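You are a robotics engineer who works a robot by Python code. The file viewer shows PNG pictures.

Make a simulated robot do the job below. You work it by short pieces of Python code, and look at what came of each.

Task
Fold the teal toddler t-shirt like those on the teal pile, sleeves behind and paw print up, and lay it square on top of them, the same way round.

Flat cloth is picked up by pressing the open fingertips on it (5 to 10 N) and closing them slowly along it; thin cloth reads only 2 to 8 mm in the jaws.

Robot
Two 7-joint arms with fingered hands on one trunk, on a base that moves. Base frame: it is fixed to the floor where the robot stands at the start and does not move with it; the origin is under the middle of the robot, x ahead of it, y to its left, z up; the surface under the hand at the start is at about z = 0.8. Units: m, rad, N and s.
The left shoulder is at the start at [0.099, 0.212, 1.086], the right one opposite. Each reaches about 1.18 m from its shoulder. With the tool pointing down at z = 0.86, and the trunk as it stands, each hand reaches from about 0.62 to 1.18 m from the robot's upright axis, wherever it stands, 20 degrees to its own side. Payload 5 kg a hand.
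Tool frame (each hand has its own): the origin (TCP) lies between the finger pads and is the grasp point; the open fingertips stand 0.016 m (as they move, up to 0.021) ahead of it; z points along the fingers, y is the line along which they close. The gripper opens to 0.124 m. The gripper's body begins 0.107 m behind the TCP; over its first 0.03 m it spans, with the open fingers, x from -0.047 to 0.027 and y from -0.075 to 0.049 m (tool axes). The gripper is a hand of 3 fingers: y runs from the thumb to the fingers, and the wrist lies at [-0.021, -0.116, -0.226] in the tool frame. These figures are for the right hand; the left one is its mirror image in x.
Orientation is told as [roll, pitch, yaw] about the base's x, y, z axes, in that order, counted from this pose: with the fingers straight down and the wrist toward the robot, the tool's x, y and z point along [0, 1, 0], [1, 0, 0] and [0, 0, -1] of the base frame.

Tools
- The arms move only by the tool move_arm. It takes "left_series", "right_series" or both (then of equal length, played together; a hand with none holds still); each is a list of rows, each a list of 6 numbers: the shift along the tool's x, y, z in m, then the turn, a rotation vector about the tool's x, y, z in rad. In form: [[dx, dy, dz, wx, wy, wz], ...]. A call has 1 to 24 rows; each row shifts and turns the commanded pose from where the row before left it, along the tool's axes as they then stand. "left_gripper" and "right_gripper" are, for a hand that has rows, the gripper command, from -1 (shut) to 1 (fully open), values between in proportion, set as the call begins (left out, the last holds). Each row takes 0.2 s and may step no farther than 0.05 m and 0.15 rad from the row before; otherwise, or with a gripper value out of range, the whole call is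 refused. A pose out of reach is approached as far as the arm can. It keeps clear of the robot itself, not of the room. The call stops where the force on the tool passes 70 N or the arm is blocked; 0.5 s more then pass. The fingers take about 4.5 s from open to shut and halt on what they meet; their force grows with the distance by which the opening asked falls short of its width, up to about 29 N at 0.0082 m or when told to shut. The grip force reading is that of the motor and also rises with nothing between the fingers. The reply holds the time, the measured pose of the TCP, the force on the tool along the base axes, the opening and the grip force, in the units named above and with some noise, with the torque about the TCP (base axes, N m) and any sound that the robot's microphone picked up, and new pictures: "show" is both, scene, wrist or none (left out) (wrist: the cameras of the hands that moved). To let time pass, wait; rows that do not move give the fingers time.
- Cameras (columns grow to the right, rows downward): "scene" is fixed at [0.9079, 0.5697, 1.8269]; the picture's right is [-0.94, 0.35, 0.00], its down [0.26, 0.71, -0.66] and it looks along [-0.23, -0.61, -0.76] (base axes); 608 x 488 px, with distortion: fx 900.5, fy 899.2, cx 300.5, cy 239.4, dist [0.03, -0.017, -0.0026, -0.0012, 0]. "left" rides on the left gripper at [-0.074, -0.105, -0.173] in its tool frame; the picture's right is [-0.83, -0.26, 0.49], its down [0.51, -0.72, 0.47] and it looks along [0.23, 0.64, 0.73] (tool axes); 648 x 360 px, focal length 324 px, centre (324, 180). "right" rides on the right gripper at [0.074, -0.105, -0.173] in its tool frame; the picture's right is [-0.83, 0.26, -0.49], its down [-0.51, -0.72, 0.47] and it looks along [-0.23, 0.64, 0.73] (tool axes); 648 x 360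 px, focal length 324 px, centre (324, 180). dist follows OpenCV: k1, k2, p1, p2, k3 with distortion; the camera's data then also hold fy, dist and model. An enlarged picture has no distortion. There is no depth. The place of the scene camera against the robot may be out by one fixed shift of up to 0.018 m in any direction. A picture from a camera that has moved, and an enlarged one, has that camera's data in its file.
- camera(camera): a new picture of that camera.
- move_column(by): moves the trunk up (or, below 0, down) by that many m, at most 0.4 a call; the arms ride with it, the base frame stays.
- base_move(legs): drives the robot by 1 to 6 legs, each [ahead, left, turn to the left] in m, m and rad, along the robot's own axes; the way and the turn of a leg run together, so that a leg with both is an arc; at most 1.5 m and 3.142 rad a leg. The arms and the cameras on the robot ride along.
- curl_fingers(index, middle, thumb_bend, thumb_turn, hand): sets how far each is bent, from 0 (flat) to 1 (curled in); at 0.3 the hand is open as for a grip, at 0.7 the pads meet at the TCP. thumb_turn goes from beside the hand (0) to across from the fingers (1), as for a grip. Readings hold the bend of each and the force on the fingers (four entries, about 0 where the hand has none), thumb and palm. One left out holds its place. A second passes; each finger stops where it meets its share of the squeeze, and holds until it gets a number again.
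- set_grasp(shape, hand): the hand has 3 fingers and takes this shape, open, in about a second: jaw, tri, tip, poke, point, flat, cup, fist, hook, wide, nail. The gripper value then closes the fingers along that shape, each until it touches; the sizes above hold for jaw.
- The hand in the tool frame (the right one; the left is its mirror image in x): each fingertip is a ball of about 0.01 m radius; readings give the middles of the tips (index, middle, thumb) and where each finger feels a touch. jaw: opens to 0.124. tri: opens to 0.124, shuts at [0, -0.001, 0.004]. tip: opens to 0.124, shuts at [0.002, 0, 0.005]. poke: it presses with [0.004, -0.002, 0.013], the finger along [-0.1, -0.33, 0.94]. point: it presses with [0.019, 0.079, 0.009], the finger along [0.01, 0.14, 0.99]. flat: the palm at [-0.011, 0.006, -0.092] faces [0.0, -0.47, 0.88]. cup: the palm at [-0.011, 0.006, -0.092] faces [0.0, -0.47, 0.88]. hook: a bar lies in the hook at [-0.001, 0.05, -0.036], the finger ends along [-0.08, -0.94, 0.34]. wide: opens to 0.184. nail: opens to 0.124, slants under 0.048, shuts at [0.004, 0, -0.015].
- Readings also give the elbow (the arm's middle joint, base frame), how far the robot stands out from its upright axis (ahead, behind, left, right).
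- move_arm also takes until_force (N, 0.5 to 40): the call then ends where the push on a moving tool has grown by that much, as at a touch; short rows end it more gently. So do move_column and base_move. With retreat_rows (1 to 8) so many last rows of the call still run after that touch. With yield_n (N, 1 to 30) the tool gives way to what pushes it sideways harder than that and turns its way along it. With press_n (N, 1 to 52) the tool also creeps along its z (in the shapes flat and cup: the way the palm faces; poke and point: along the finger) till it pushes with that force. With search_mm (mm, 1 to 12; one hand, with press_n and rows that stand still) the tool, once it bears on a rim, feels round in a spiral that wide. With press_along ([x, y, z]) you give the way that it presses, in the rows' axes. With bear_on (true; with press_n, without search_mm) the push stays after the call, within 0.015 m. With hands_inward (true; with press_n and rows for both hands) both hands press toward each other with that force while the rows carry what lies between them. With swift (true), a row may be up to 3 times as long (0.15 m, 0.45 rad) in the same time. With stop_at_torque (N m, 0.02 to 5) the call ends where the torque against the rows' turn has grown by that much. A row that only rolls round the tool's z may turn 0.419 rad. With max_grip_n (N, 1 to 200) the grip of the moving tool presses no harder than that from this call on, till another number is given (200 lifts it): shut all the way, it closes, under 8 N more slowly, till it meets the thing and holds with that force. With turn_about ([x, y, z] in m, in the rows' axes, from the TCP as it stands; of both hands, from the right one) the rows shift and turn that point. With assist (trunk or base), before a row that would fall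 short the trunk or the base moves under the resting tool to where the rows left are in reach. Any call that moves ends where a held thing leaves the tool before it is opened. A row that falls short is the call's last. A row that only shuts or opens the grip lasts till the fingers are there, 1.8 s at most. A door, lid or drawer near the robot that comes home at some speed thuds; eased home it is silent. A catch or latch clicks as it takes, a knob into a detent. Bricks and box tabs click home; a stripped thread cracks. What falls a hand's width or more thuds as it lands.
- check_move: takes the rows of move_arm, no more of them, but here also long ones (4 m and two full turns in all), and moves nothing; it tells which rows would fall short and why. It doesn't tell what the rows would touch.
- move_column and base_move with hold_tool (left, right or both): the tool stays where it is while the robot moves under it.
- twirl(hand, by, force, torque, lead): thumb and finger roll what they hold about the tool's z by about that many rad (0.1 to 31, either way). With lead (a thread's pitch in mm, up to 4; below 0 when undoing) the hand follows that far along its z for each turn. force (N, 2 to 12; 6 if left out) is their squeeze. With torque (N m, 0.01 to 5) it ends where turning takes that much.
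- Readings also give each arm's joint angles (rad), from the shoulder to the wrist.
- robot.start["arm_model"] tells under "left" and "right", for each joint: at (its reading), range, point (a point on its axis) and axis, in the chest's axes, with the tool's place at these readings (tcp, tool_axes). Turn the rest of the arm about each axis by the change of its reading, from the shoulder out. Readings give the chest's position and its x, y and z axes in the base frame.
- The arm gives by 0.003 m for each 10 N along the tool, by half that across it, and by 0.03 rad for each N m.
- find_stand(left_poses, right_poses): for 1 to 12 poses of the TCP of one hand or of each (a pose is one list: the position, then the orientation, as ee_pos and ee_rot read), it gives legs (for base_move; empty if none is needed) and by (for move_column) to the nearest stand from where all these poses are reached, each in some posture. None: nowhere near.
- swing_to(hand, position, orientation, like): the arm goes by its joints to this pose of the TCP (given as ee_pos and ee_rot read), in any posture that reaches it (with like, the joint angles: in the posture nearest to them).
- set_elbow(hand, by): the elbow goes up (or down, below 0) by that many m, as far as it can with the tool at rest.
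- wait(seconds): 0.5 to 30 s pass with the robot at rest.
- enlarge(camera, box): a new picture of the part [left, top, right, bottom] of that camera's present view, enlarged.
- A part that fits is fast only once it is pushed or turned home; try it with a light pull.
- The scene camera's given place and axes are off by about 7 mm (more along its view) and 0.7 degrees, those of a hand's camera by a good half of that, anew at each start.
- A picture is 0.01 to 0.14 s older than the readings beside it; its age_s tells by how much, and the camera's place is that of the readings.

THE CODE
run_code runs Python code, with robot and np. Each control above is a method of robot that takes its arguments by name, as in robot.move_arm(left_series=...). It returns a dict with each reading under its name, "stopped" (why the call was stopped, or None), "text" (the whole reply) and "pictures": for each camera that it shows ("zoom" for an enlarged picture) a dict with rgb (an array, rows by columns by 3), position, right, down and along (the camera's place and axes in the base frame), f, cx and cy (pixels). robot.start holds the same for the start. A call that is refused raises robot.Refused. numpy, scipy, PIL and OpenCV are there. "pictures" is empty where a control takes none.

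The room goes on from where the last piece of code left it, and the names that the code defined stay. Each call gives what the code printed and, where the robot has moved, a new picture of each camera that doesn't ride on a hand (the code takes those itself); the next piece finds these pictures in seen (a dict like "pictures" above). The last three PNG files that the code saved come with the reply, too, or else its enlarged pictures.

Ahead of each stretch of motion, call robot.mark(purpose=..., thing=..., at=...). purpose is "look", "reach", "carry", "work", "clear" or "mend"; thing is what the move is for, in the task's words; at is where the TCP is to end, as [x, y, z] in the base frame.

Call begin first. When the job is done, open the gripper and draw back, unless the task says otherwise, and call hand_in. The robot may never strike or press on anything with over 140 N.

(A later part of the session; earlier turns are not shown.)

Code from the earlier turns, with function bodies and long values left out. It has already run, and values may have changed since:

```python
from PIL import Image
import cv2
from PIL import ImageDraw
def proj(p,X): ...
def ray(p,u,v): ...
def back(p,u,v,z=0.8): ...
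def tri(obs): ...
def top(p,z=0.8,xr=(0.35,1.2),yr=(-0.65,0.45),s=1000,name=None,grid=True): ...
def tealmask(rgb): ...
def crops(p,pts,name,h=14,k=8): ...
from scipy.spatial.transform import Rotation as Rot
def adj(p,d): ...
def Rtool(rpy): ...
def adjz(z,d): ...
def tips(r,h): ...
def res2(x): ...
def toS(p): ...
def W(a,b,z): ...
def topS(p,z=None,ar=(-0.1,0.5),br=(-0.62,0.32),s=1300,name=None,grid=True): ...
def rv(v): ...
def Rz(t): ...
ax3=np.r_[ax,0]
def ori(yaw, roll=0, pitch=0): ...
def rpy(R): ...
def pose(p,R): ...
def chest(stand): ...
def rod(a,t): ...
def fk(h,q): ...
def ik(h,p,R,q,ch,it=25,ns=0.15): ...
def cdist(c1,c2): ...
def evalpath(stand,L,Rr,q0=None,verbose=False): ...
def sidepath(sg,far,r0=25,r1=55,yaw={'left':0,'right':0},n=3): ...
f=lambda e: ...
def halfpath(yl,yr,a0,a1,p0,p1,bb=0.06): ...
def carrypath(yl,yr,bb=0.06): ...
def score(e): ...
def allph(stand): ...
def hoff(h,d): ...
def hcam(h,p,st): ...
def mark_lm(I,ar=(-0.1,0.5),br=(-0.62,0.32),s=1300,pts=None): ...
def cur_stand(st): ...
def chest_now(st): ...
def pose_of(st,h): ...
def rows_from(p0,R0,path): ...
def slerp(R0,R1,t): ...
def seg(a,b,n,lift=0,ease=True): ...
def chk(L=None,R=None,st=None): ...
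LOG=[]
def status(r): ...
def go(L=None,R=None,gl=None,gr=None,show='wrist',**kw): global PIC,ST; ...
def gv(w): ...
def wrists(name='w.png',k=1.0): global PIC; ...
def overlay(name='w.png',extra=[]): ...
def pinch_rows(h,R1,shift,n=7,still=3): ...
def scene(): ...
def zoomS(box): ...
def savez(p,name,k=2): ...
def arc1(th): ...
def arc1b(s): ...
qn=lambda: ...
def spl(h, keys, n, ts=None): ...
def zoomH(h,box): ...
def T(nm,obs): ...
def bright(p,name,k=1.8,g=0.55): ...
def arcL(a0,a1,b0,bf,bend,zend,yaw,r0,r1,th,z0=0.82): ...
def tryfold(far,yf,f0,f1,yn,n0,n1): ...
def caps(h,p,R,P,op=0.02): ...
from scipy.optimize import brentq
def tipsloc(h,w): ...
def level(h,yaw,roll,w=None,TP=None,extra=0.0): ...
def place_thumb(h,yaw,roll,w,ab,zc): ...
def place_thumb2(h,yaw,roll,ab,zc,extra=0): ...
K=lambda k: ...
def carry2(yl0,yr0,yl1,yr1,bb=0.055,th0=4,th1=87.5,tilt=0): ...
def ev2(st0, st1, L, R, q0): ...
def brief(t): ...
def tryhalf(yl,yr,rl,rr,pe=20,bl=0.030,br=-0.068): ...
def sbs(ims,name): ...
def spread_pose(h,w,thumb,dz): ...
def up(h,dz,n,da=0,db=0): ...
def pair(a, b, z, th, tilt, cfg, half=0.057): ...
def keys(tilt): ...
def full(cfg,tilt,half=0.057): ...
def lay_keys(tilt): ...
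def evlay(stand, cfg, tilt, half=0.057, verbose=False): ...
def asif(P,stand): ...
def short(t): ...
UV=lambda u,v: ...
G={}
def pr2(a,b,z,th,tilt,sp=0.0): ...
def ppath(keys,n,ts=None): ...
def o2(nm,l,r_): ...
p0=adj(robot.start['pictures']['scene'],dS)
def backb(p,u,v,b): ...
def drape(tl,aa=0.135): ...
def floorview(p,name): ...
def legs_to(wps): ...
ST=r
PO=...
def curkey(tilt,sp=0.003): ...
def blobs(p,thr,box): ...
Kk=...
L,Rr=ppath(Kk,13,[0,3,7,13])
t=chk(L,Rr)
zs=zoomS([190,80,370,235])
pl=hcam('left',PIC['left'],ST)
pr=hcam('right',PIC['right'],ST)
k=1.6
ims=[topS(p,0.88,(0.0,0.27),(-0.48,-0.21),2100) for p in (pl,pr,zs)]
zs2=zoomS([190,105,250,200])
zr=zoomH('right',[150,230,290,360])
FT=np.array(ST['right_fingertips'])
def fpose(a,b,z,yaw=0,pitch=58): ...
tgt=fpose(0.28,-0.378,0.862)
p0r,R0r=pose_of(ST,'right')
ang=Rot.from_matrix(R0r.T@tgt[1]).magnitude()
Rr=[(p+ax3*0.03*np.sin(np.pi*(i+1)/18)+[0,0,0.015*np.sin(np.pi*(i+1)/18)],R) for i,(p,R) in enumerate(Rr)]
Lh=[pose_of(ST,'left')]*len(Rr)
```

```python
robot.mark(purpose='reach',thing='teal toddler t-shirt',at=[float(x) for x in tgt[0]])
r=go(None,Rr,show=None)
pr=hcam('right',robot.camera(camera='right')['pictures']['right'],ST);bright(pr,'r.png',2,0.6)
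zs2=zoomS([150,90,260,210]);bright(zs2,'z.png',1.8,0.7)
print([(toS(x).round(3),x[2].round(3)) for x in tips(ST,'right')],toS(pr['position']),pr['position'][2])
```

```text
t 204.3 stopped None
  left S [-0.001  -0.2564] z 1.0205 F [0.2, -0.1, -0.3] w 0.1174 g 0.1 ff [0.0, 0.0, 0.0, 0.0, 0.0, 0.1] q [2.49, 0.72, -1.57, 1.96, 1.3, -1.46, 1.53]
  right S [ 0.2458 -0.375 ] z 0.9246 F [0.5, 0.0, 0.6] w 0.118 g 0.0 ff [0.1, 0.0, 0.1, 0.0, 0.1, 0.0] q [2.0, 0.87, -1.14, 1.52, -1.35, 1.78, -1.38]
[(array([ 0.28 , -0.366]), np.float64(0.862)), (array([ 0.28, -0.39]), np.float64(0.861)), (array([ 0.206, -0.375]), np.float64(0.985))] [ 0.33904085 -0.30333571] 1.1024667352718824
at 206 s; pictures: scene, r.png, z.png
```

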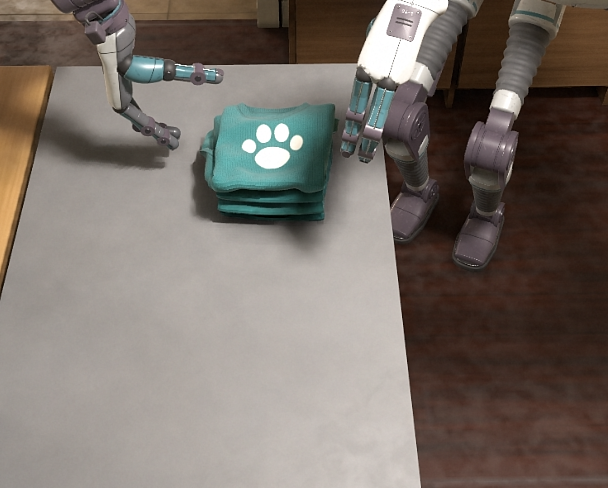

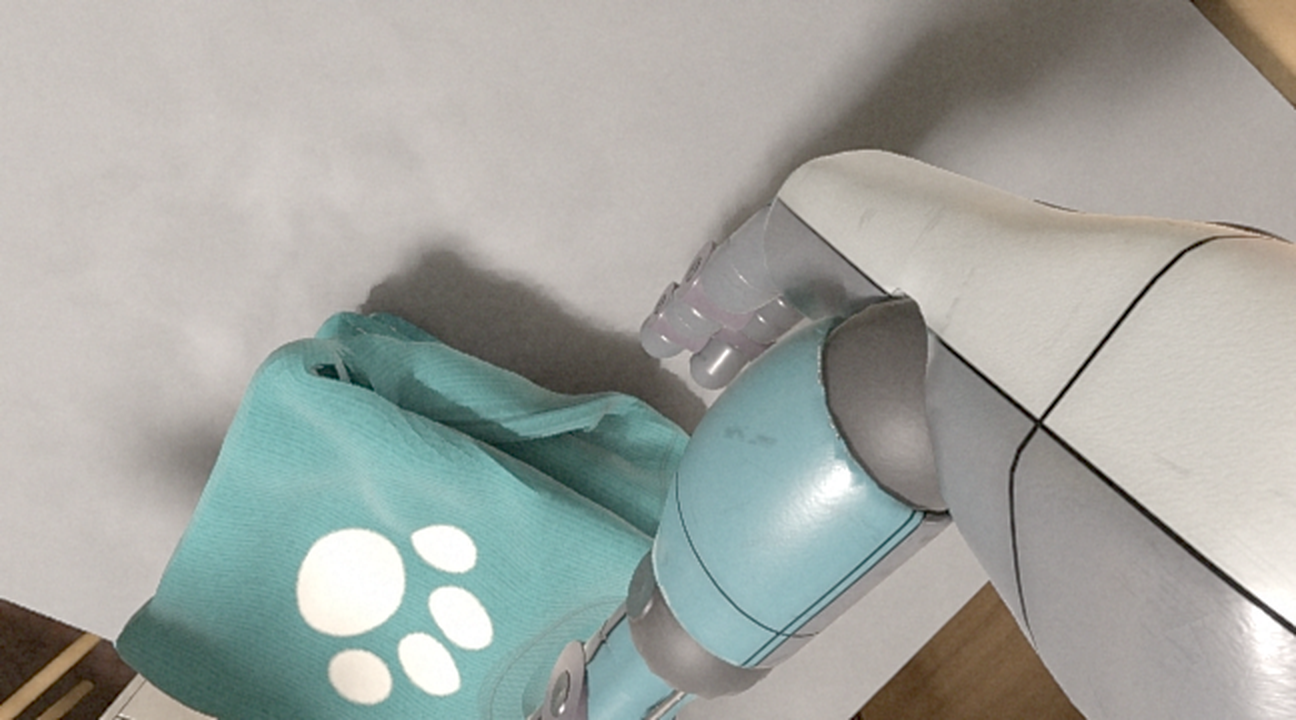

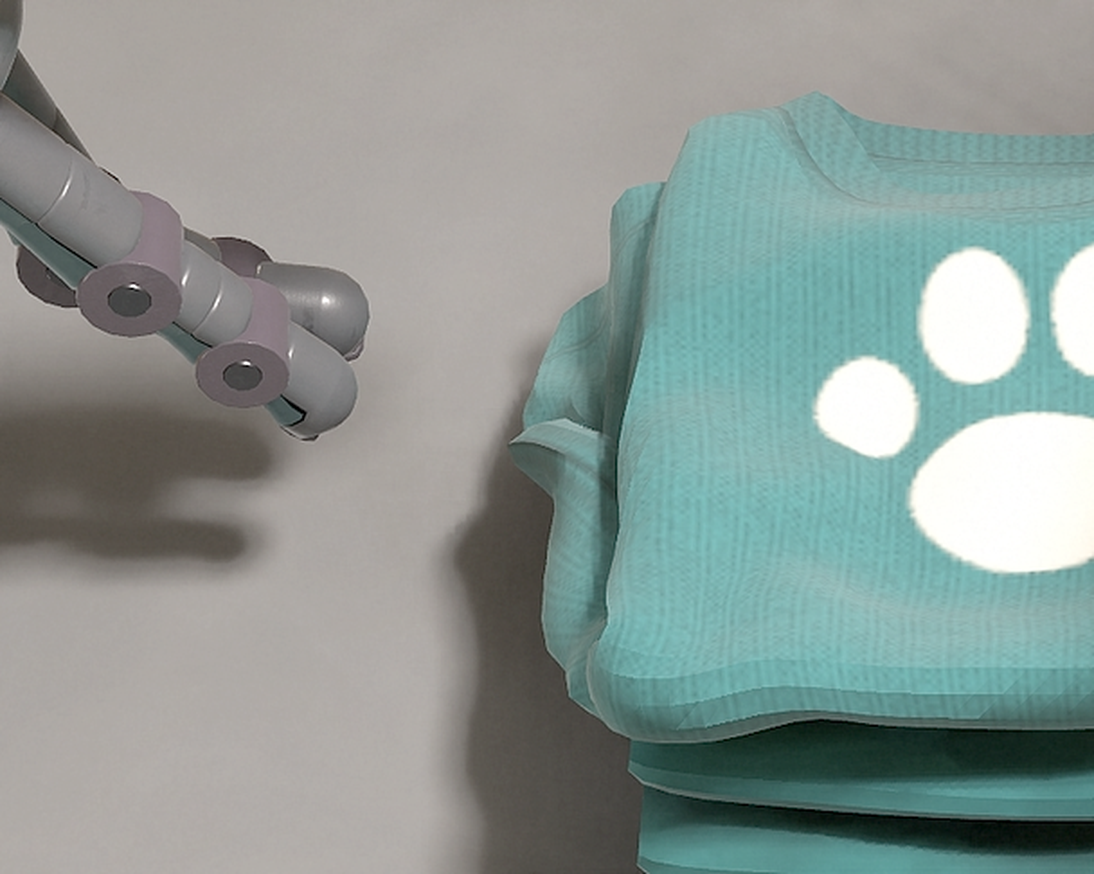

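```python
zr=zoomH('right',[140,140,370,290]);bright(zr,'r.png',2.1,0.6)
def uvz(u,v):
    # from the 2x full picture to the zoom
    X=back(pr,u/2,v/2,0.86);return X
T('kink tip',[(pr,620/2,397/2),(zs2,511/1.8,444/1.8)])
T('hem side',[(pr,668/2,418/2),(zs2,530/1.8,400/1.8)])
T('side1',[(pr,552/2,392/2),(zs2,553/1.8,497/1.8)])
T('side2',[(pr,430/2,340/2),(zs2,545/1.8,640/1.8)])
T('toe far',[(pr,444/2,548/2),(zs2,866/1.8,407/1.8)])
T('chest edge',[(pr,490/2,445/2),(zs2,620/1.8,480/1.8)])
im=cv2.resize((255*(zs2['rgb']/255.)**0.7).astype(np.uint8),None,fx=1.8,fy=1.8,interpolation=cv2.INTER_CUBIC)
for t in tips(ST,'right'):
    u=proj(zs2,t)*1.8;cv2.circle(im,(int(u[0]),int(u[1])),int(1.8*zs2['f']*0.01/((t-zs2['position'])@zs2['along'])),(255,255,0),1)
for a,b in PO:
    u=proj(zs2,W(a,b,0.858))*1.8;cv2.circle(im,(int(u[0]),int(u[1])),4,(255,0,255),-1)
Image.fromarray(im).save('z.png')
```

```text
kink tip [ 0.239 -0.371] 0.84 [[0.0, 0.4], [-0.8, 0.5]]
hem side [ 0.237 -0.399] 0.826 [[0.0, -0.1], [-0.0, -0.2]]
side1 [ 0.229 -0.343] 0.851 [[0.0, 1.4], [-2.6, 2.0]]
side2 [ 0.227 -0.29 ] 0.862 [[-0.1, 1.7], [-3.1, 2.1]]
toe far [ 0.161 -0.336] 0.883 [[0.0, 0.0], [-0.2, 0.0]]
chest edge [ 0.21  -0.328] 0.873 [[-0.2, -3.7], [5.2, -5.6]]
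at 208 s; pictures: r.png, z.png
```

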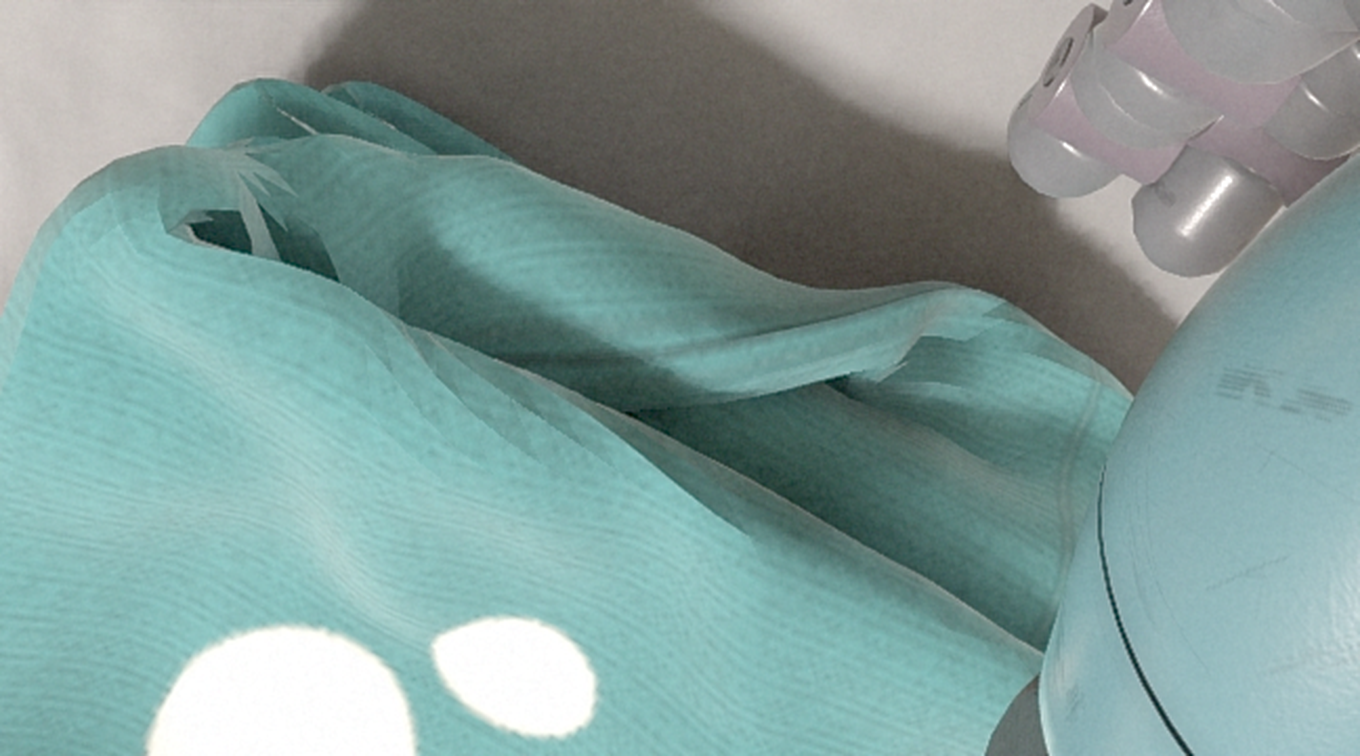

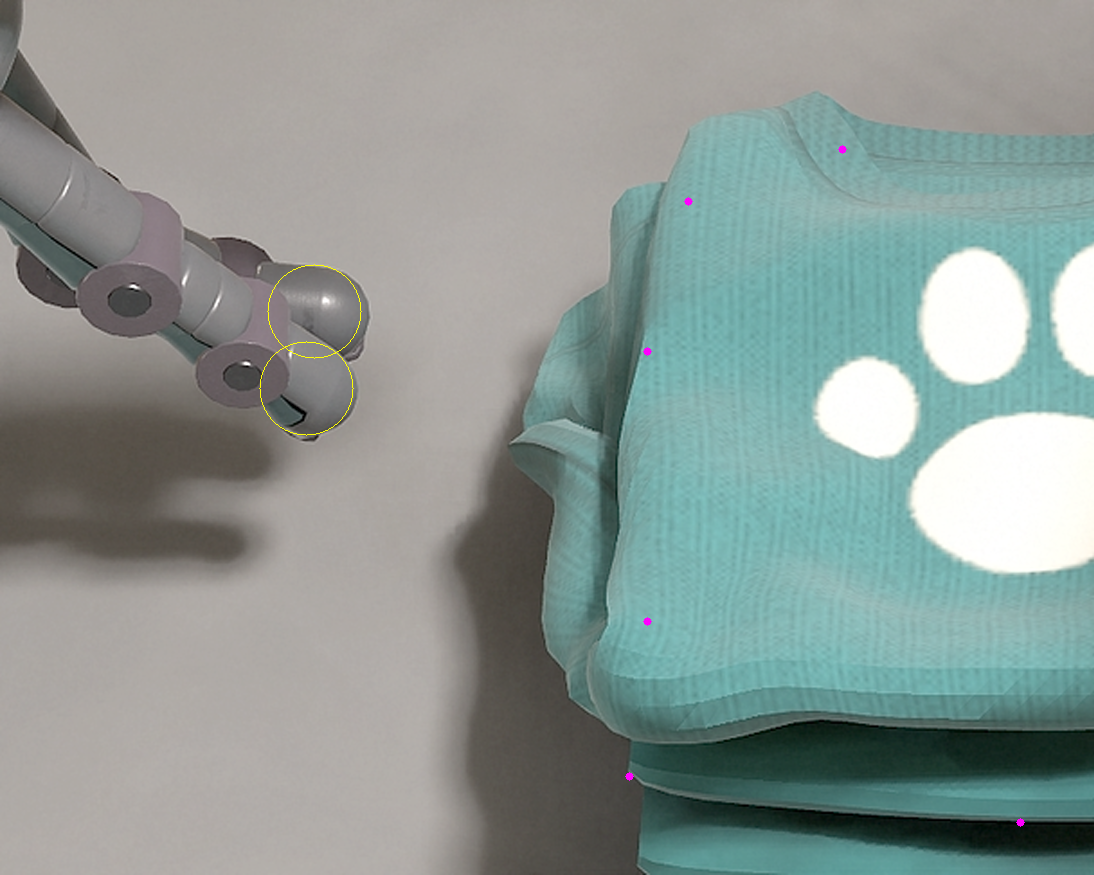

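```python
def backa(p,u,v,a):
    r_=ray(p,u,v);o=np.array(p['position']);t=(a-toS(o)[0])/(r_@ax3);X=o+r_*t;return X
# chest edge silhouette in both views
E_r=[(340,283),(420,328),(560,387),(680,445),(800,510),(920,575),(1040,655)]
E_s=np.array([(605,640),(612,560),(618,490),(625,420),(638,350),(648,280),(658,210),(675,160),(690,128)])/1.8
for u,v in E_r:
    best=None
    for a in np.arange(0.18,0.23,0.0005):
        X=backa(zr,u/2.1,v/2.1,a);uv=proj(zs2,X);ue=np.interp(uv[1],E_s[::-1,1],E_s[::-1,0]);d=abs(uv[0]-ue)
        if best is None or d<best[0]: best=(d,X)
    print(toS(best[1]).round(3),best[1][2].round(3),round(best[0],1))
# side view: far face rectified on the plane a=0.21
Bb,Zz=np.meshgrid(np.linspace(-0.22,-0.46,1200),np.linspace(0.92,0.78,700))
X=np.stack([W(0.21,b,0) for b in Bb[0]])[None]+Zz[...,None]*np.array([0,0,1.])
uv=proj(pr,X).astype(np.float32);I=Image.fromarray((255*(cv2.remap(pr['rgb'],uv[...,0],uv[...,1],cv2.INTER_CUBIC)/255.)**0.7).astype(np.uint8));D=ImageDraw.Draw(I,'RGBA')
for z in np.arange(0.8,0.92,0.02): y=(0.92-z)*5000;D.line([(0,y),(1200,y)],fill=(255,255,0,90));D.text((2,y),f'{z:.2f}',fill=(255,0,0,255))
for b in np.arange(-0.44,-0.22,0.02): x=(-0.22-b)*5000;D.line([(x,0),(x,700)],fill=(255,255,0,90));D.text((x,2),f'{b:.2f}',fill=(255,0,0,255))
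I.save('t.png')
```

```text
[ 0.211 -0.284] 0.886 0.3
[ 0.211 -0.296] 0.886 0.5
[ 0.211 -0.318] 0.882 0.7
[ 0.211 -0.338] 0.88 0.7
[ 0.209 -0.36 ] 0.878 0.5
[ 0.208 -0.383] 0.877 0.8
[ 0.206 -0.409] 0.877 0.2
at 208 s; pictures: t.png
```

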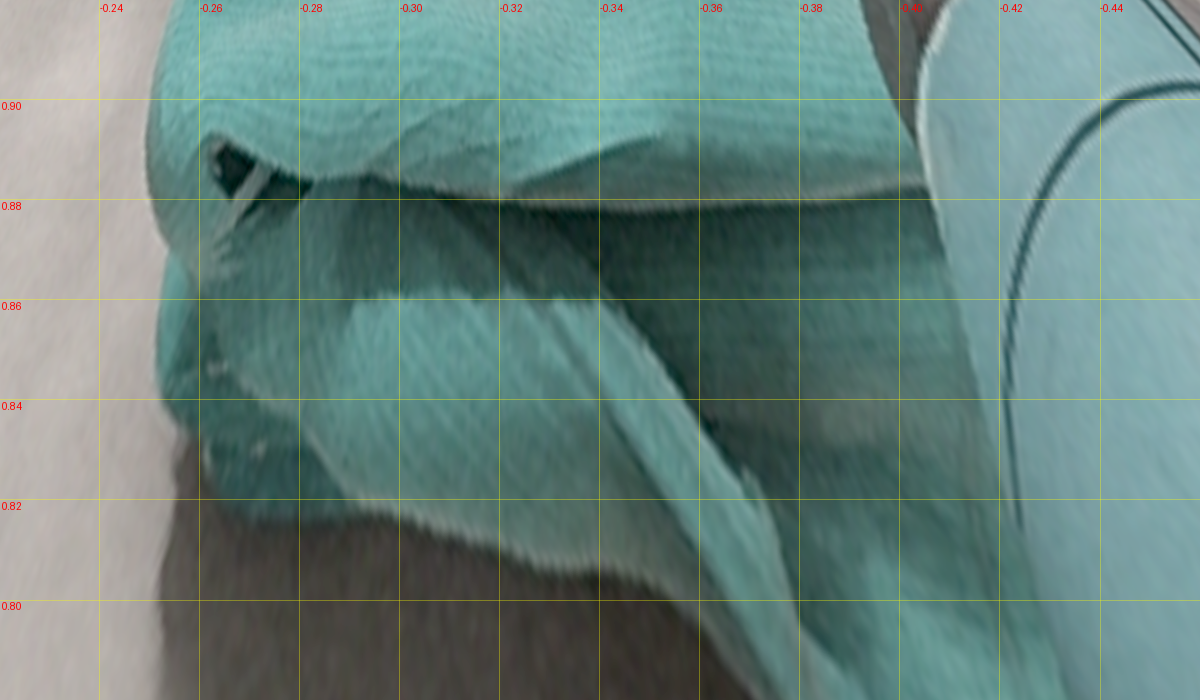

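```python
for z in (0.87,0.88): print(z,[toS(back(zs2,u/1.8,v/1.8,z)).round(3) for u,v in ((690,128),(730,113),(775,110),(818,93),(625,190),(660,183))])
robot.mark(purpose='reach',thing='teal toddler t-shirt',at=[float(x) for x in W(0.187,-0.425,0.88)])
r=robot.curl_fingers(thumb_bend=0.0,thumb_turn=0.0,hand='right');ST=r;LOG.append(r);status(r)
print(r['right_fingertips'],r['right_bend'],[(toS(x).round(3),x[2].round(3)) for x in tips(ST,'right')])
pr=hcam('right',robot.camera(camera='right')['pictures']['right'],ST);bright(pr,'r.png',2,0.6)
```

```text
0.87 [array([ 0.201, -0.437]), array([ 0.193, -0.442]), array([ 0.183, -0.443]), array([ 0.174, -0.448]), array([ 0.215, -0.417]), array([ 0.207, -0.419])]
0.88 [array([ 0.2  , -0.426]), array([ 0.192, -0.43 ]), array([ 0.182, -0.431]), array([ 0.173, -0.436]), array([ 0.213, -0.406]), array([ 0.206, -0.408])]
t 209.1 stopped None
  left S [-0.001  -0.2564] z 1.0204 F [0.1, -0.4, -0.4] w 0.1174 g 0.0 ff [0.1, 0.1, 0.0, 0.0, 0.1, 0.1] q [2.49, 0.72, -1.57, 1.96, 1.3, -1.46, 1.53]
  right S [ 0.2458 -0.3749] z 0.9247 F [0.5, 0.1, 0.8] w 0.1547 g 0.1 ff [0.1, 0.1, 0.1, 0.0, 0.0, 0.0] q [2.0, 0.87, -1.14, 1.52, -1.35, 1.78, -1.38]
[[0.0093, 0.071, 0.0043], [-0.0154, 0.0719, 0.0047], [0.0426, -0.0943, -0.0123]] [0.3, 0.3, 0.09, 0.75] [(array([ 0.28 , -0.365]), np.float64(0.862)), (array([ 0.28, -0.39]), np.float64(0.861)), (array([ 0.206, -0.333]), np.float64(1.011))]
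at 210 s; pictures: scene, r.png
```

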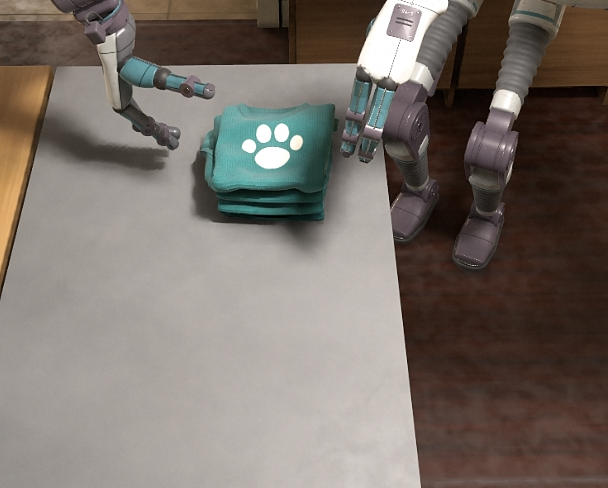

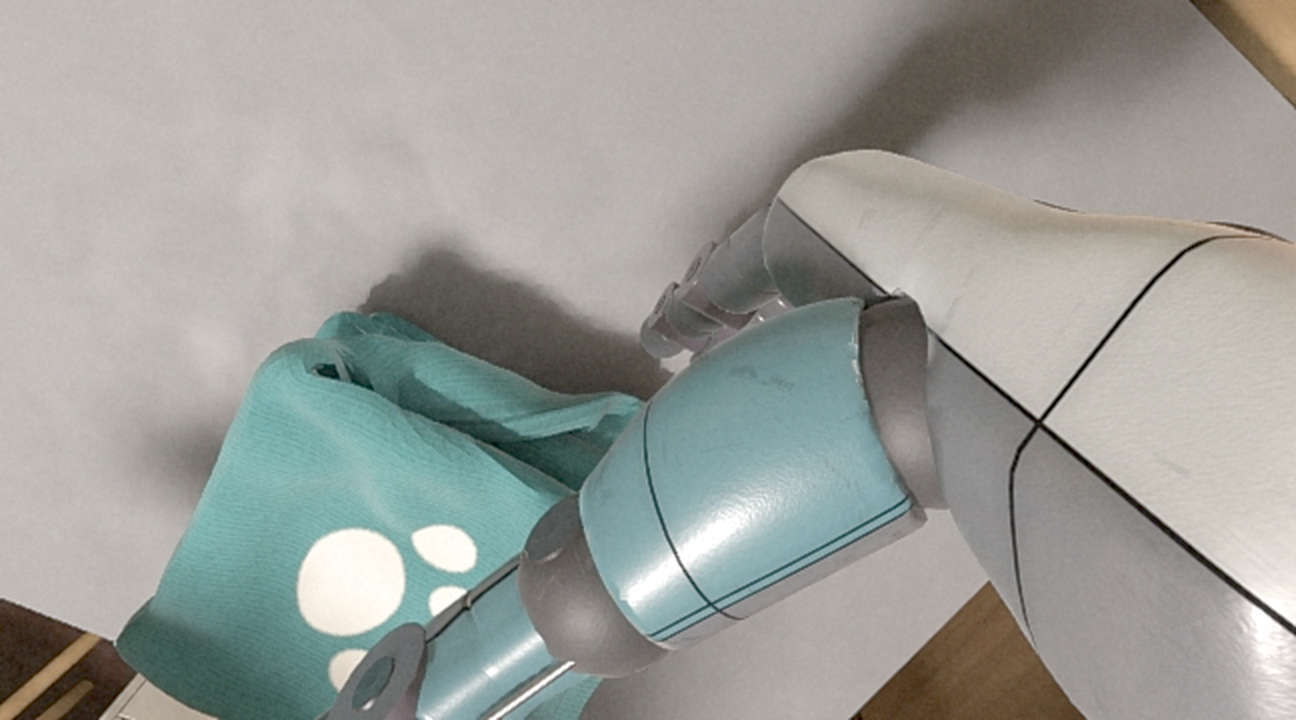

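```python
c=robot.camera(camera='scene');print([k for k in c.keys()][:12],c['text'][:200])
zs2=zoomS([60,0,300,220]);bright(zs2,'z.png',1.6,0.8)
```

```text
['stopped', 'text', 'taken', 'pictures'] taken
at 212 s; pictures: z.png
```

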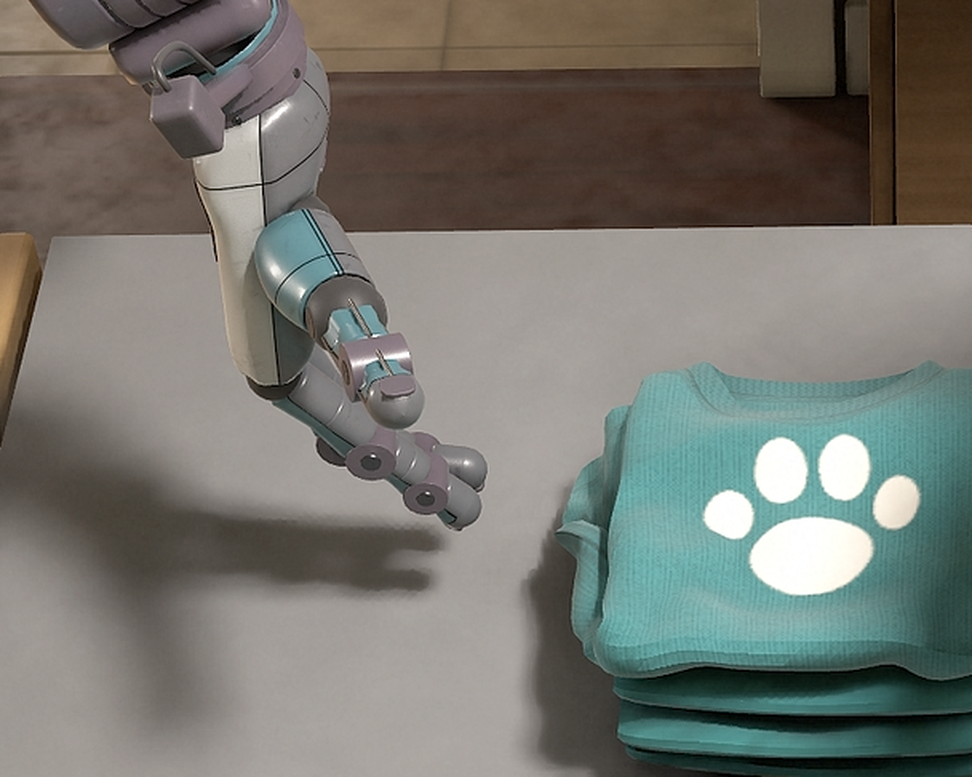

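```python
wL=0.030;TP=tipsloc('left',wL)
Rof=lambda pi:Rz(np.radians(84))@ori(0,-10,pi)
pi=brentq(lambda pi:(TP@Rof(pi).T)[:2,2].min()-(TP@Rof(pi).T)[2,2]-0.001,-30,30);RL=Rof(pi)
def lpose(a,b,z): return (W(a,b,z)-RL@TP[2],RL)   # by the thumb's middle
hl=lpose(0.187,-0.449,0.912)
print(pi,[(toS(x).round(3),x[2].round(3)) for x in TP@RL.T+hl[0]])
sr=fpose(0.268,-0.368,0.828,0,66)
L=seg(pose_of(ST,'left'),hl,15,lift=0.015);Rr=seg(pose_of(ST,'right'),sr,15)
L2=[lpose(0.187,-0.449,0.872),lpose(0.185,-0.41,0.93),lpose(0.185,-0.41,0.93),lpose(0.185,-0.41,0.93)];R2=[sr,fpose(0.228,-0.368,0.822,0,66),fpose(0.225,-0.385,0.87,0,68),fpose(0.17,-0.385,0.875,0,68)]
print(brief(chk(L+L2,Rr+R2)))
print(f(evalpath(cur_stand(ST),L[::3]+L2,Rr[::3]+R2,q0=qn())))
```

```text
-5.637276538212991 [(array([ 0.2  , -0.401]), np.float64(0.917)), (array([ 0.177, -0.397]), np.float64(0.913)), (array([ 0.187, -0.449]), np.float64(0.912))]
every row is in reach
{'mL': 0.35, 'mR': 0.34, 'clear': -0.019, 'err': 0.0, 'low': 0.099}
at 214 s; pictures: scene
```

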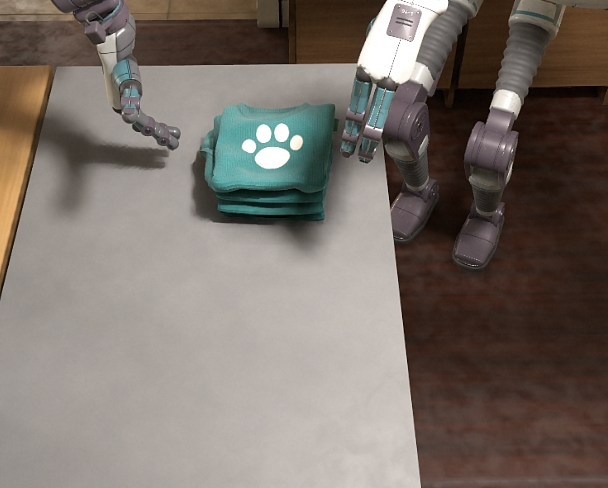

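```python
robot.mark(purpose='reach',thing='teal toddler t-shirt',at=[float(x) for x in lpose(0.187,-0.449,0.872)[0]])
r=go(L,Rr,gl=gv(wL),show=None)
for h in G: print(h,[(toS(x).round(3),x[2].round(3)) for x in tips(ST,h)])
pl=hcam('left',robot.camera(camera='left')['pictures']['left'],ST);pr=hcam('right',robot.camera(camera='right')['pictures']['right'],ST)
bright(pl,'l.png',2,0.6);bright(pr,'r.png',2,0.6)
zs2=zoomS([150,50,290,210]);bright(zs2,'z.png',1.8,0.7)
```

```text
t 218.3 stopped None
  left S [ 0.19   -0.4221] z 0.9178 F [-0.1, -0.1, -0.3] w 0.03 g 0.2 ff [0.0, 0.2, 0.0, 0.0, 0.0, 0.0] q [2.42, 0.15, -1.7, 1.89, 1.04, -1.68, 2.17]
  right S [ 0.2432 -0.3647] z 0.8952 F [0.1, -0.3, 0.7] w 0.1971 g 0.1 ff [0.1, 0.0, 0.0, 0.0, 0.0, 0.0] q [1.92, 0.85, -1.12, 1.44, -1.28, 1.74, -1.44]
left [(array([ 0.201, -0.398]), np.float64(0.917)), (array([ 0.178, -0.395]), np.float64(0.913)), (array([ 0.188, -0.448]), np.float64(0.912))]
right [(array([ 0.268, -0.355]), np.float64(0.829)), (array([ 0.268, -0.38 ]), np.float64(0.828)), (array([ 0.32 , -0.232]), np.float64(0.993))]
at 218 s; pictures: scene, l.png, r.png, z.png
```

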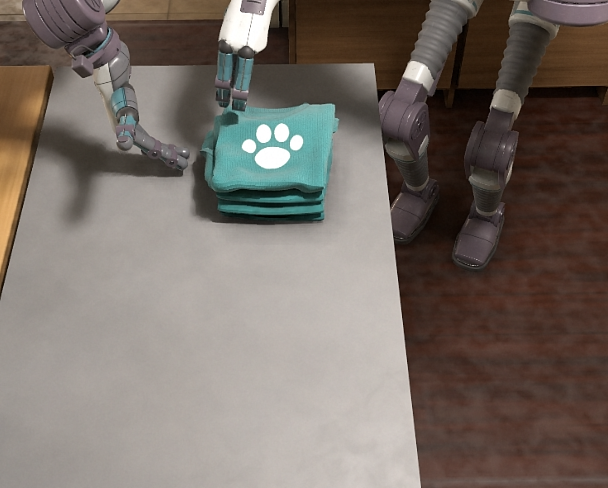

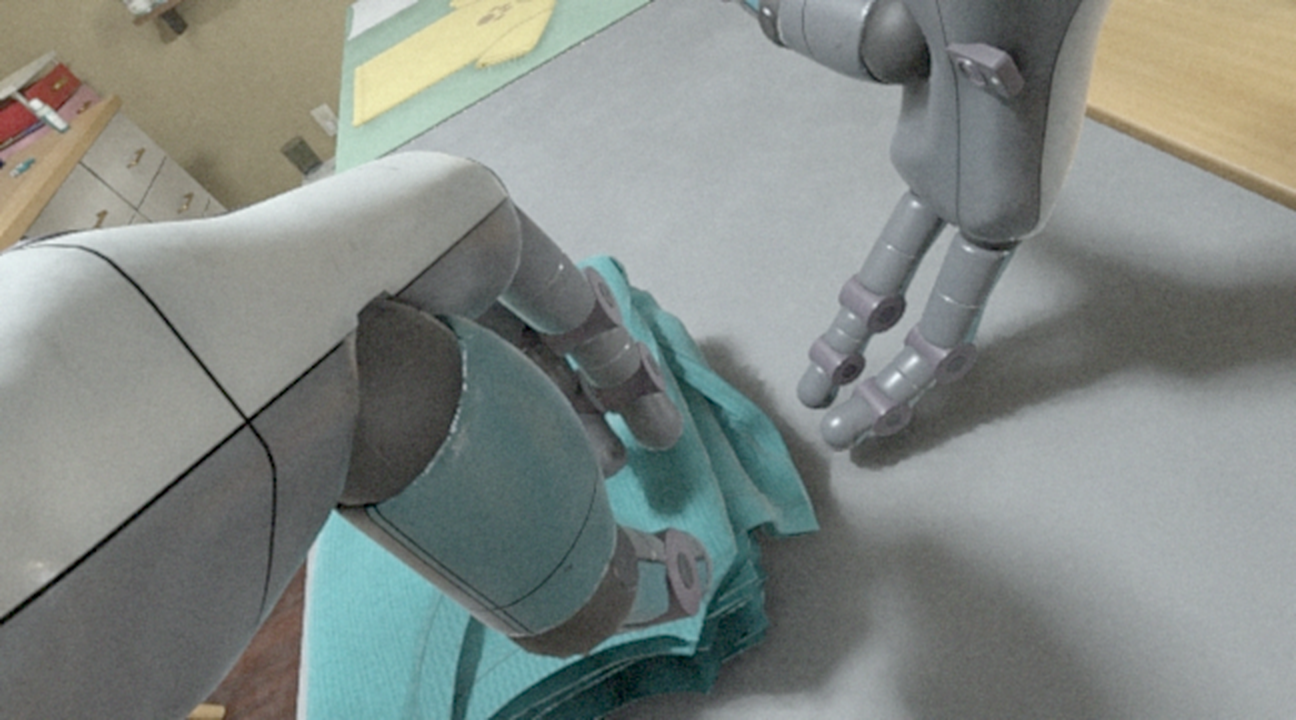

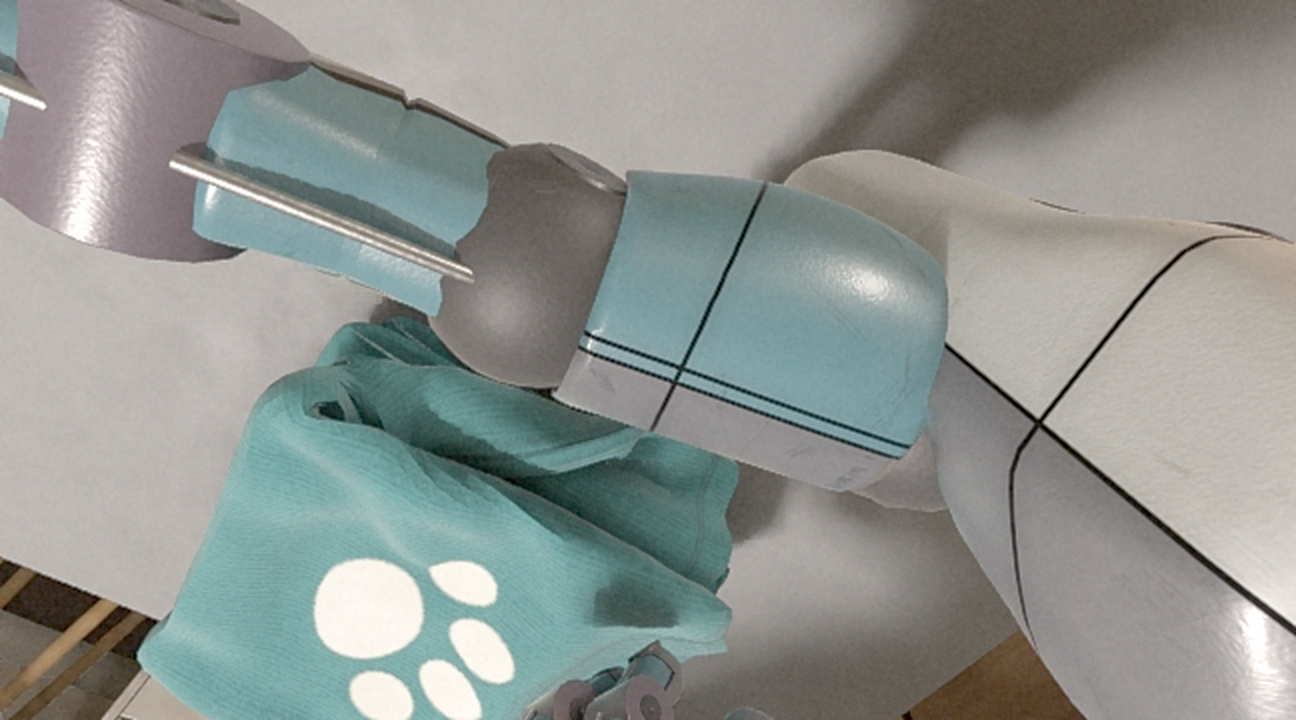

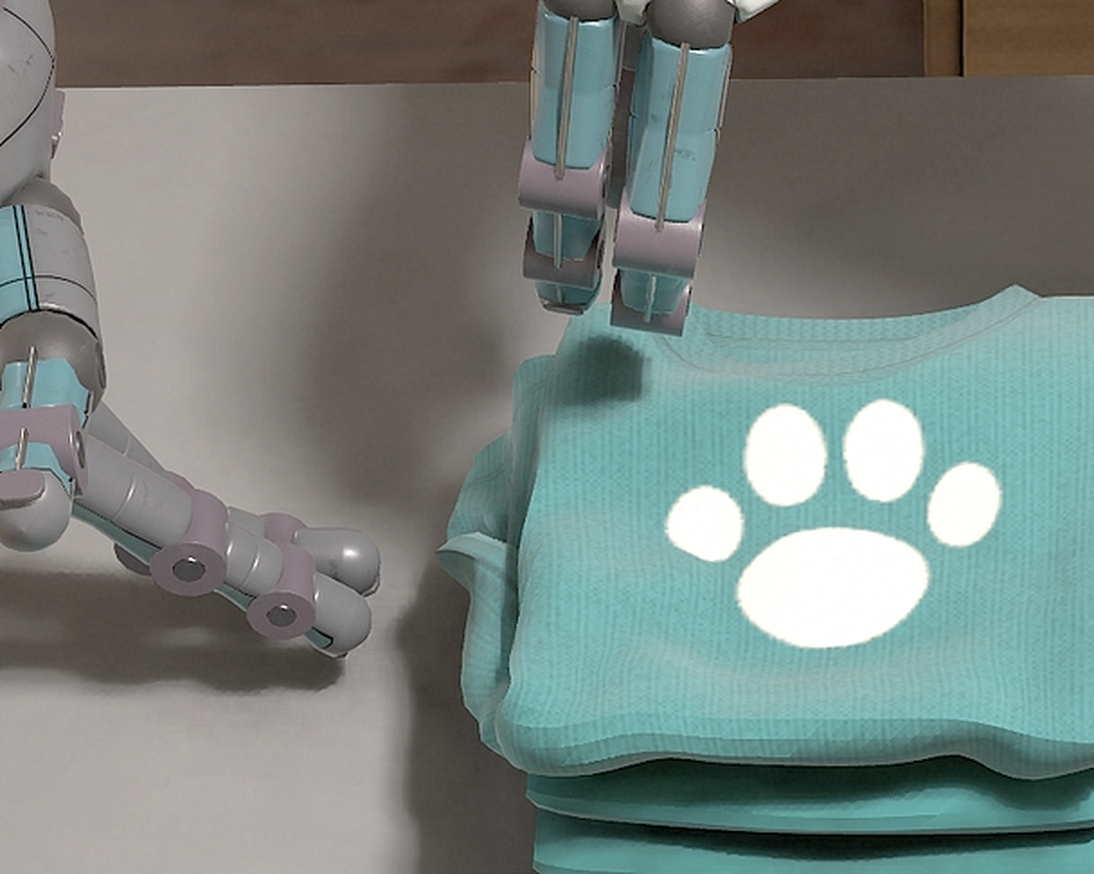

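```python
zl=zoomH('left',[270,190,440,360]);bright(zl,'l.png',2.1,0.6)
zr=zoomH('right',[260,210,410,360]);bright(zr,'r.png',2.1,0.6)
T('shoulder corner',[(pl,737/2,552/2),(pr,730/2,612/2)])
T('collar tip',[(pl,694/2,653/2),(pr,726/2,652/2)])
T('hem corner',[(pl,818/2,528/2),(pr,737/2,465/2)])
T('hem root',[(pl,768/2,522/2),(pr,730/2,545/2)])
T('kink',[(pl,775/2,425/2),(zs2,437/1.8,551/1.8)])
print(toS(pl['position']),pl['position'][2])
```

```text
shoulder corner [ 0.202 -0.435] 0.875 [[-2.4, -0.4], [1.8, -1.1]]
collar tip [ 0.173 -0.455] 0.866 [[-2.1, -0.4], [1.4, -0.9]]
hem corner [ 0.235 -0.418] 0.827 [[-1.4, -0.1], [1.1, -0.6]]
hem root [ 0.218 -0.423] 0.86 [[-0.5, -0.1], [0.3, -0.2]]
kink [ 0.241 -0.371] 0.84 [[-1.8, 1.2], [-4.1, -0.3]]
[ 0.21655095 -0.54768027] 1.0901083248929013
at 218 s; pictures: l.png, r.png
```

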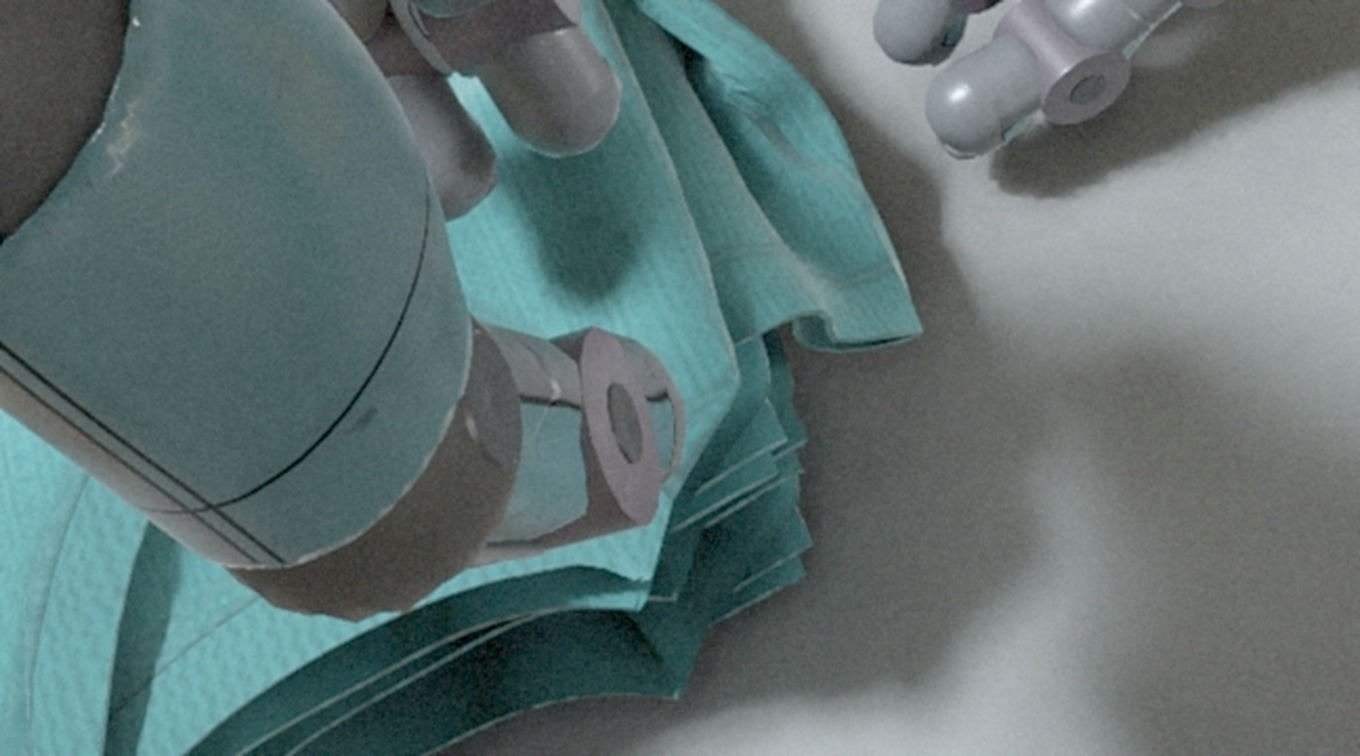

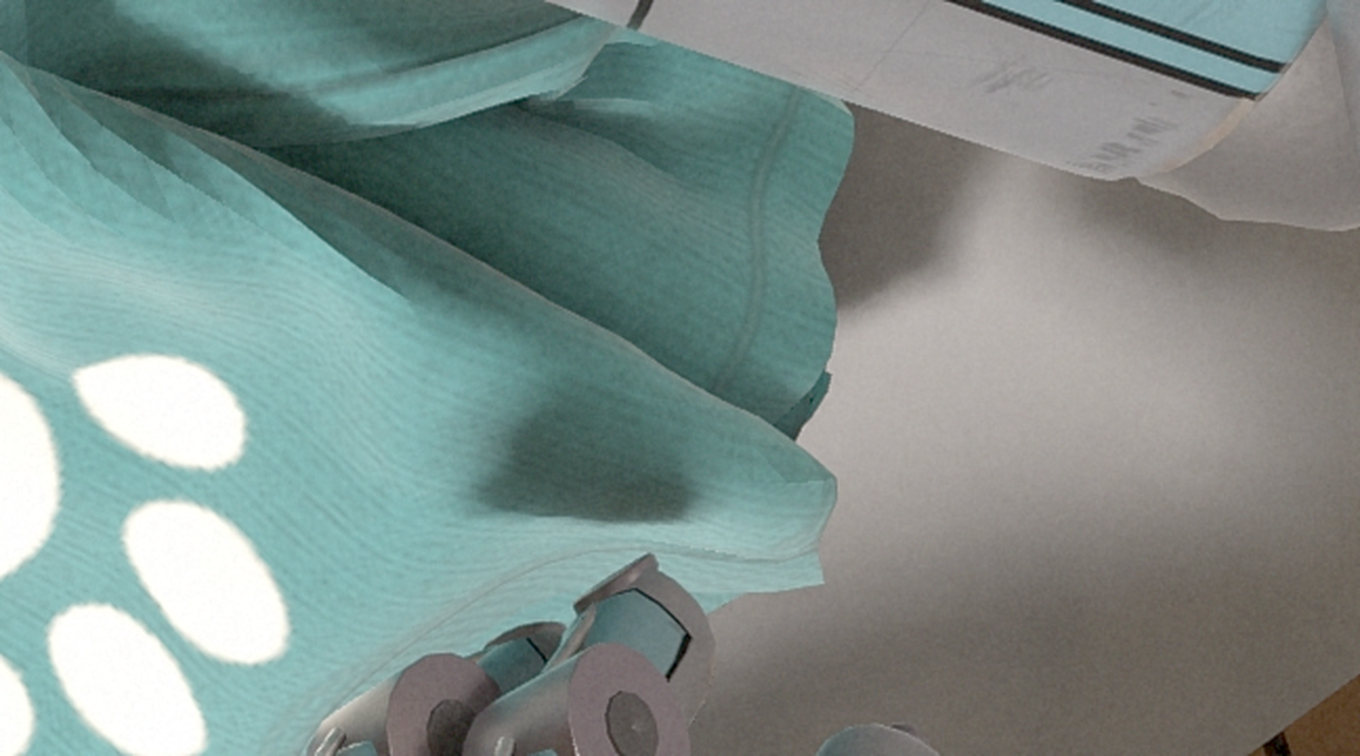

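```python
for uv in ((783,438),(768,400),(805,438),(770,345)): T('pile shoulder',[(zl,uv[0]/2.1,uv[1]/2.1),(p0,447/2,236/2)])
for uv in ((675,598),(680,695)): T('pile collar',[(zl,uv[0]/2.1,uv[1]/2.1),(p0,492/2,219/2)])
TP=np.array(ST['left_fingertips'])
pi=brentq(lambda pi:(TP@Rof(pi).T)[:2,2].min()-(TP@Rof(pi).T)[2,2]-0.008,-40,30);RL=Rof(pi);print(pi)
dn=lpose(0.189,-0.459,0.8645)
print([(toS(x).round(3),x[2].round(3)) for x in TP@RL.T+dn[0]])
L=seg(pose_of(ST,'left'),lpose(0.189,-0.459,0.89),3,ease=False)+seg(lpose(0.189,-0.459,0.89),dn,5,ease=False)
print(brief(chk(L,None)))
r=go(L,None,show=None,until_force=3)
print([(toS(x).round(3),x[2].round(3)) for x in tips(ST,'left')])
zl=zoomH('left',[270,170,440,340]);bright(zl,'l.png',2.1,0.6)
zr=zoomH('right',[260,210,410,360]);bright(zr,'r.png',2.1,0.6)
```

```text
pile shoulder [ 0.204 -0.435] 0.85 [[0.2, -0.1], [0.0, -0.0]]
pile shoulder [ 0.204 -0.43 ] 0.854 [[-1.4, 0.9], [-0.4, 0.0]]
pile shoulder [ 0.206 -0.437] 0.848 [[-3.6, 2.3], [-1.0, 0.1]]
pile shoulder [ 0.207 -0.424] 0.859 [[-7.6, 4.9], [-2.1, 0.1]]
pile collar [ 0.173 -0.452] 0.852 [[-9.4, 6.4], [-2.4, 0.4]]
pile collar [ 0.17  -0.462] 0.843 [[-0.6, 0.4], [-0.2, 0.0]]
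-13.804681006743317
[(array([ 0.202, -0.411]), np.float64(0.877)), (array([ 0.178, -0.407]), np.float64(0.872)), (array([ 0.189, -0.459]), np.float64(0.864))]
every row is in reach
t 220.9 stopped stopped in row 8 (left hand): the force on the tool changed by as much as was asked; the commanded pose now lies on the row's line, as far along as the tool got
  left S [ 0.1908 -0.4346] z 0.8806 F [0.2, 0.3, 1.9] w 0.03 g 0.1 ff [0.1, 0.0, 0.1, 0.1, 0.1, 0.1] q [2.41, 0.08, -1.8, 1.93, 0.9, -1.74, 2.29]
  right S [ 0.2434 -0.3647] z 0.8942 F [0.3, -0.3, 0.5] w 0.1971 g 0.0 ff [0.0, 0.1, 0.0, 0.0, 0.1, 0.1] q [1.92, 0.85, -1.12, 1.44, -1.27, 1.74, -1.44]
[(array([ 0.202, -0.411]), np.float64(0.884)), (array([ 0.18 , -0.407]), np.float64(0.879)), (array([ 0.189, -0.459]), np.float64(0.871))]
at 221 s; pictures: scene, l.png, r.png
```

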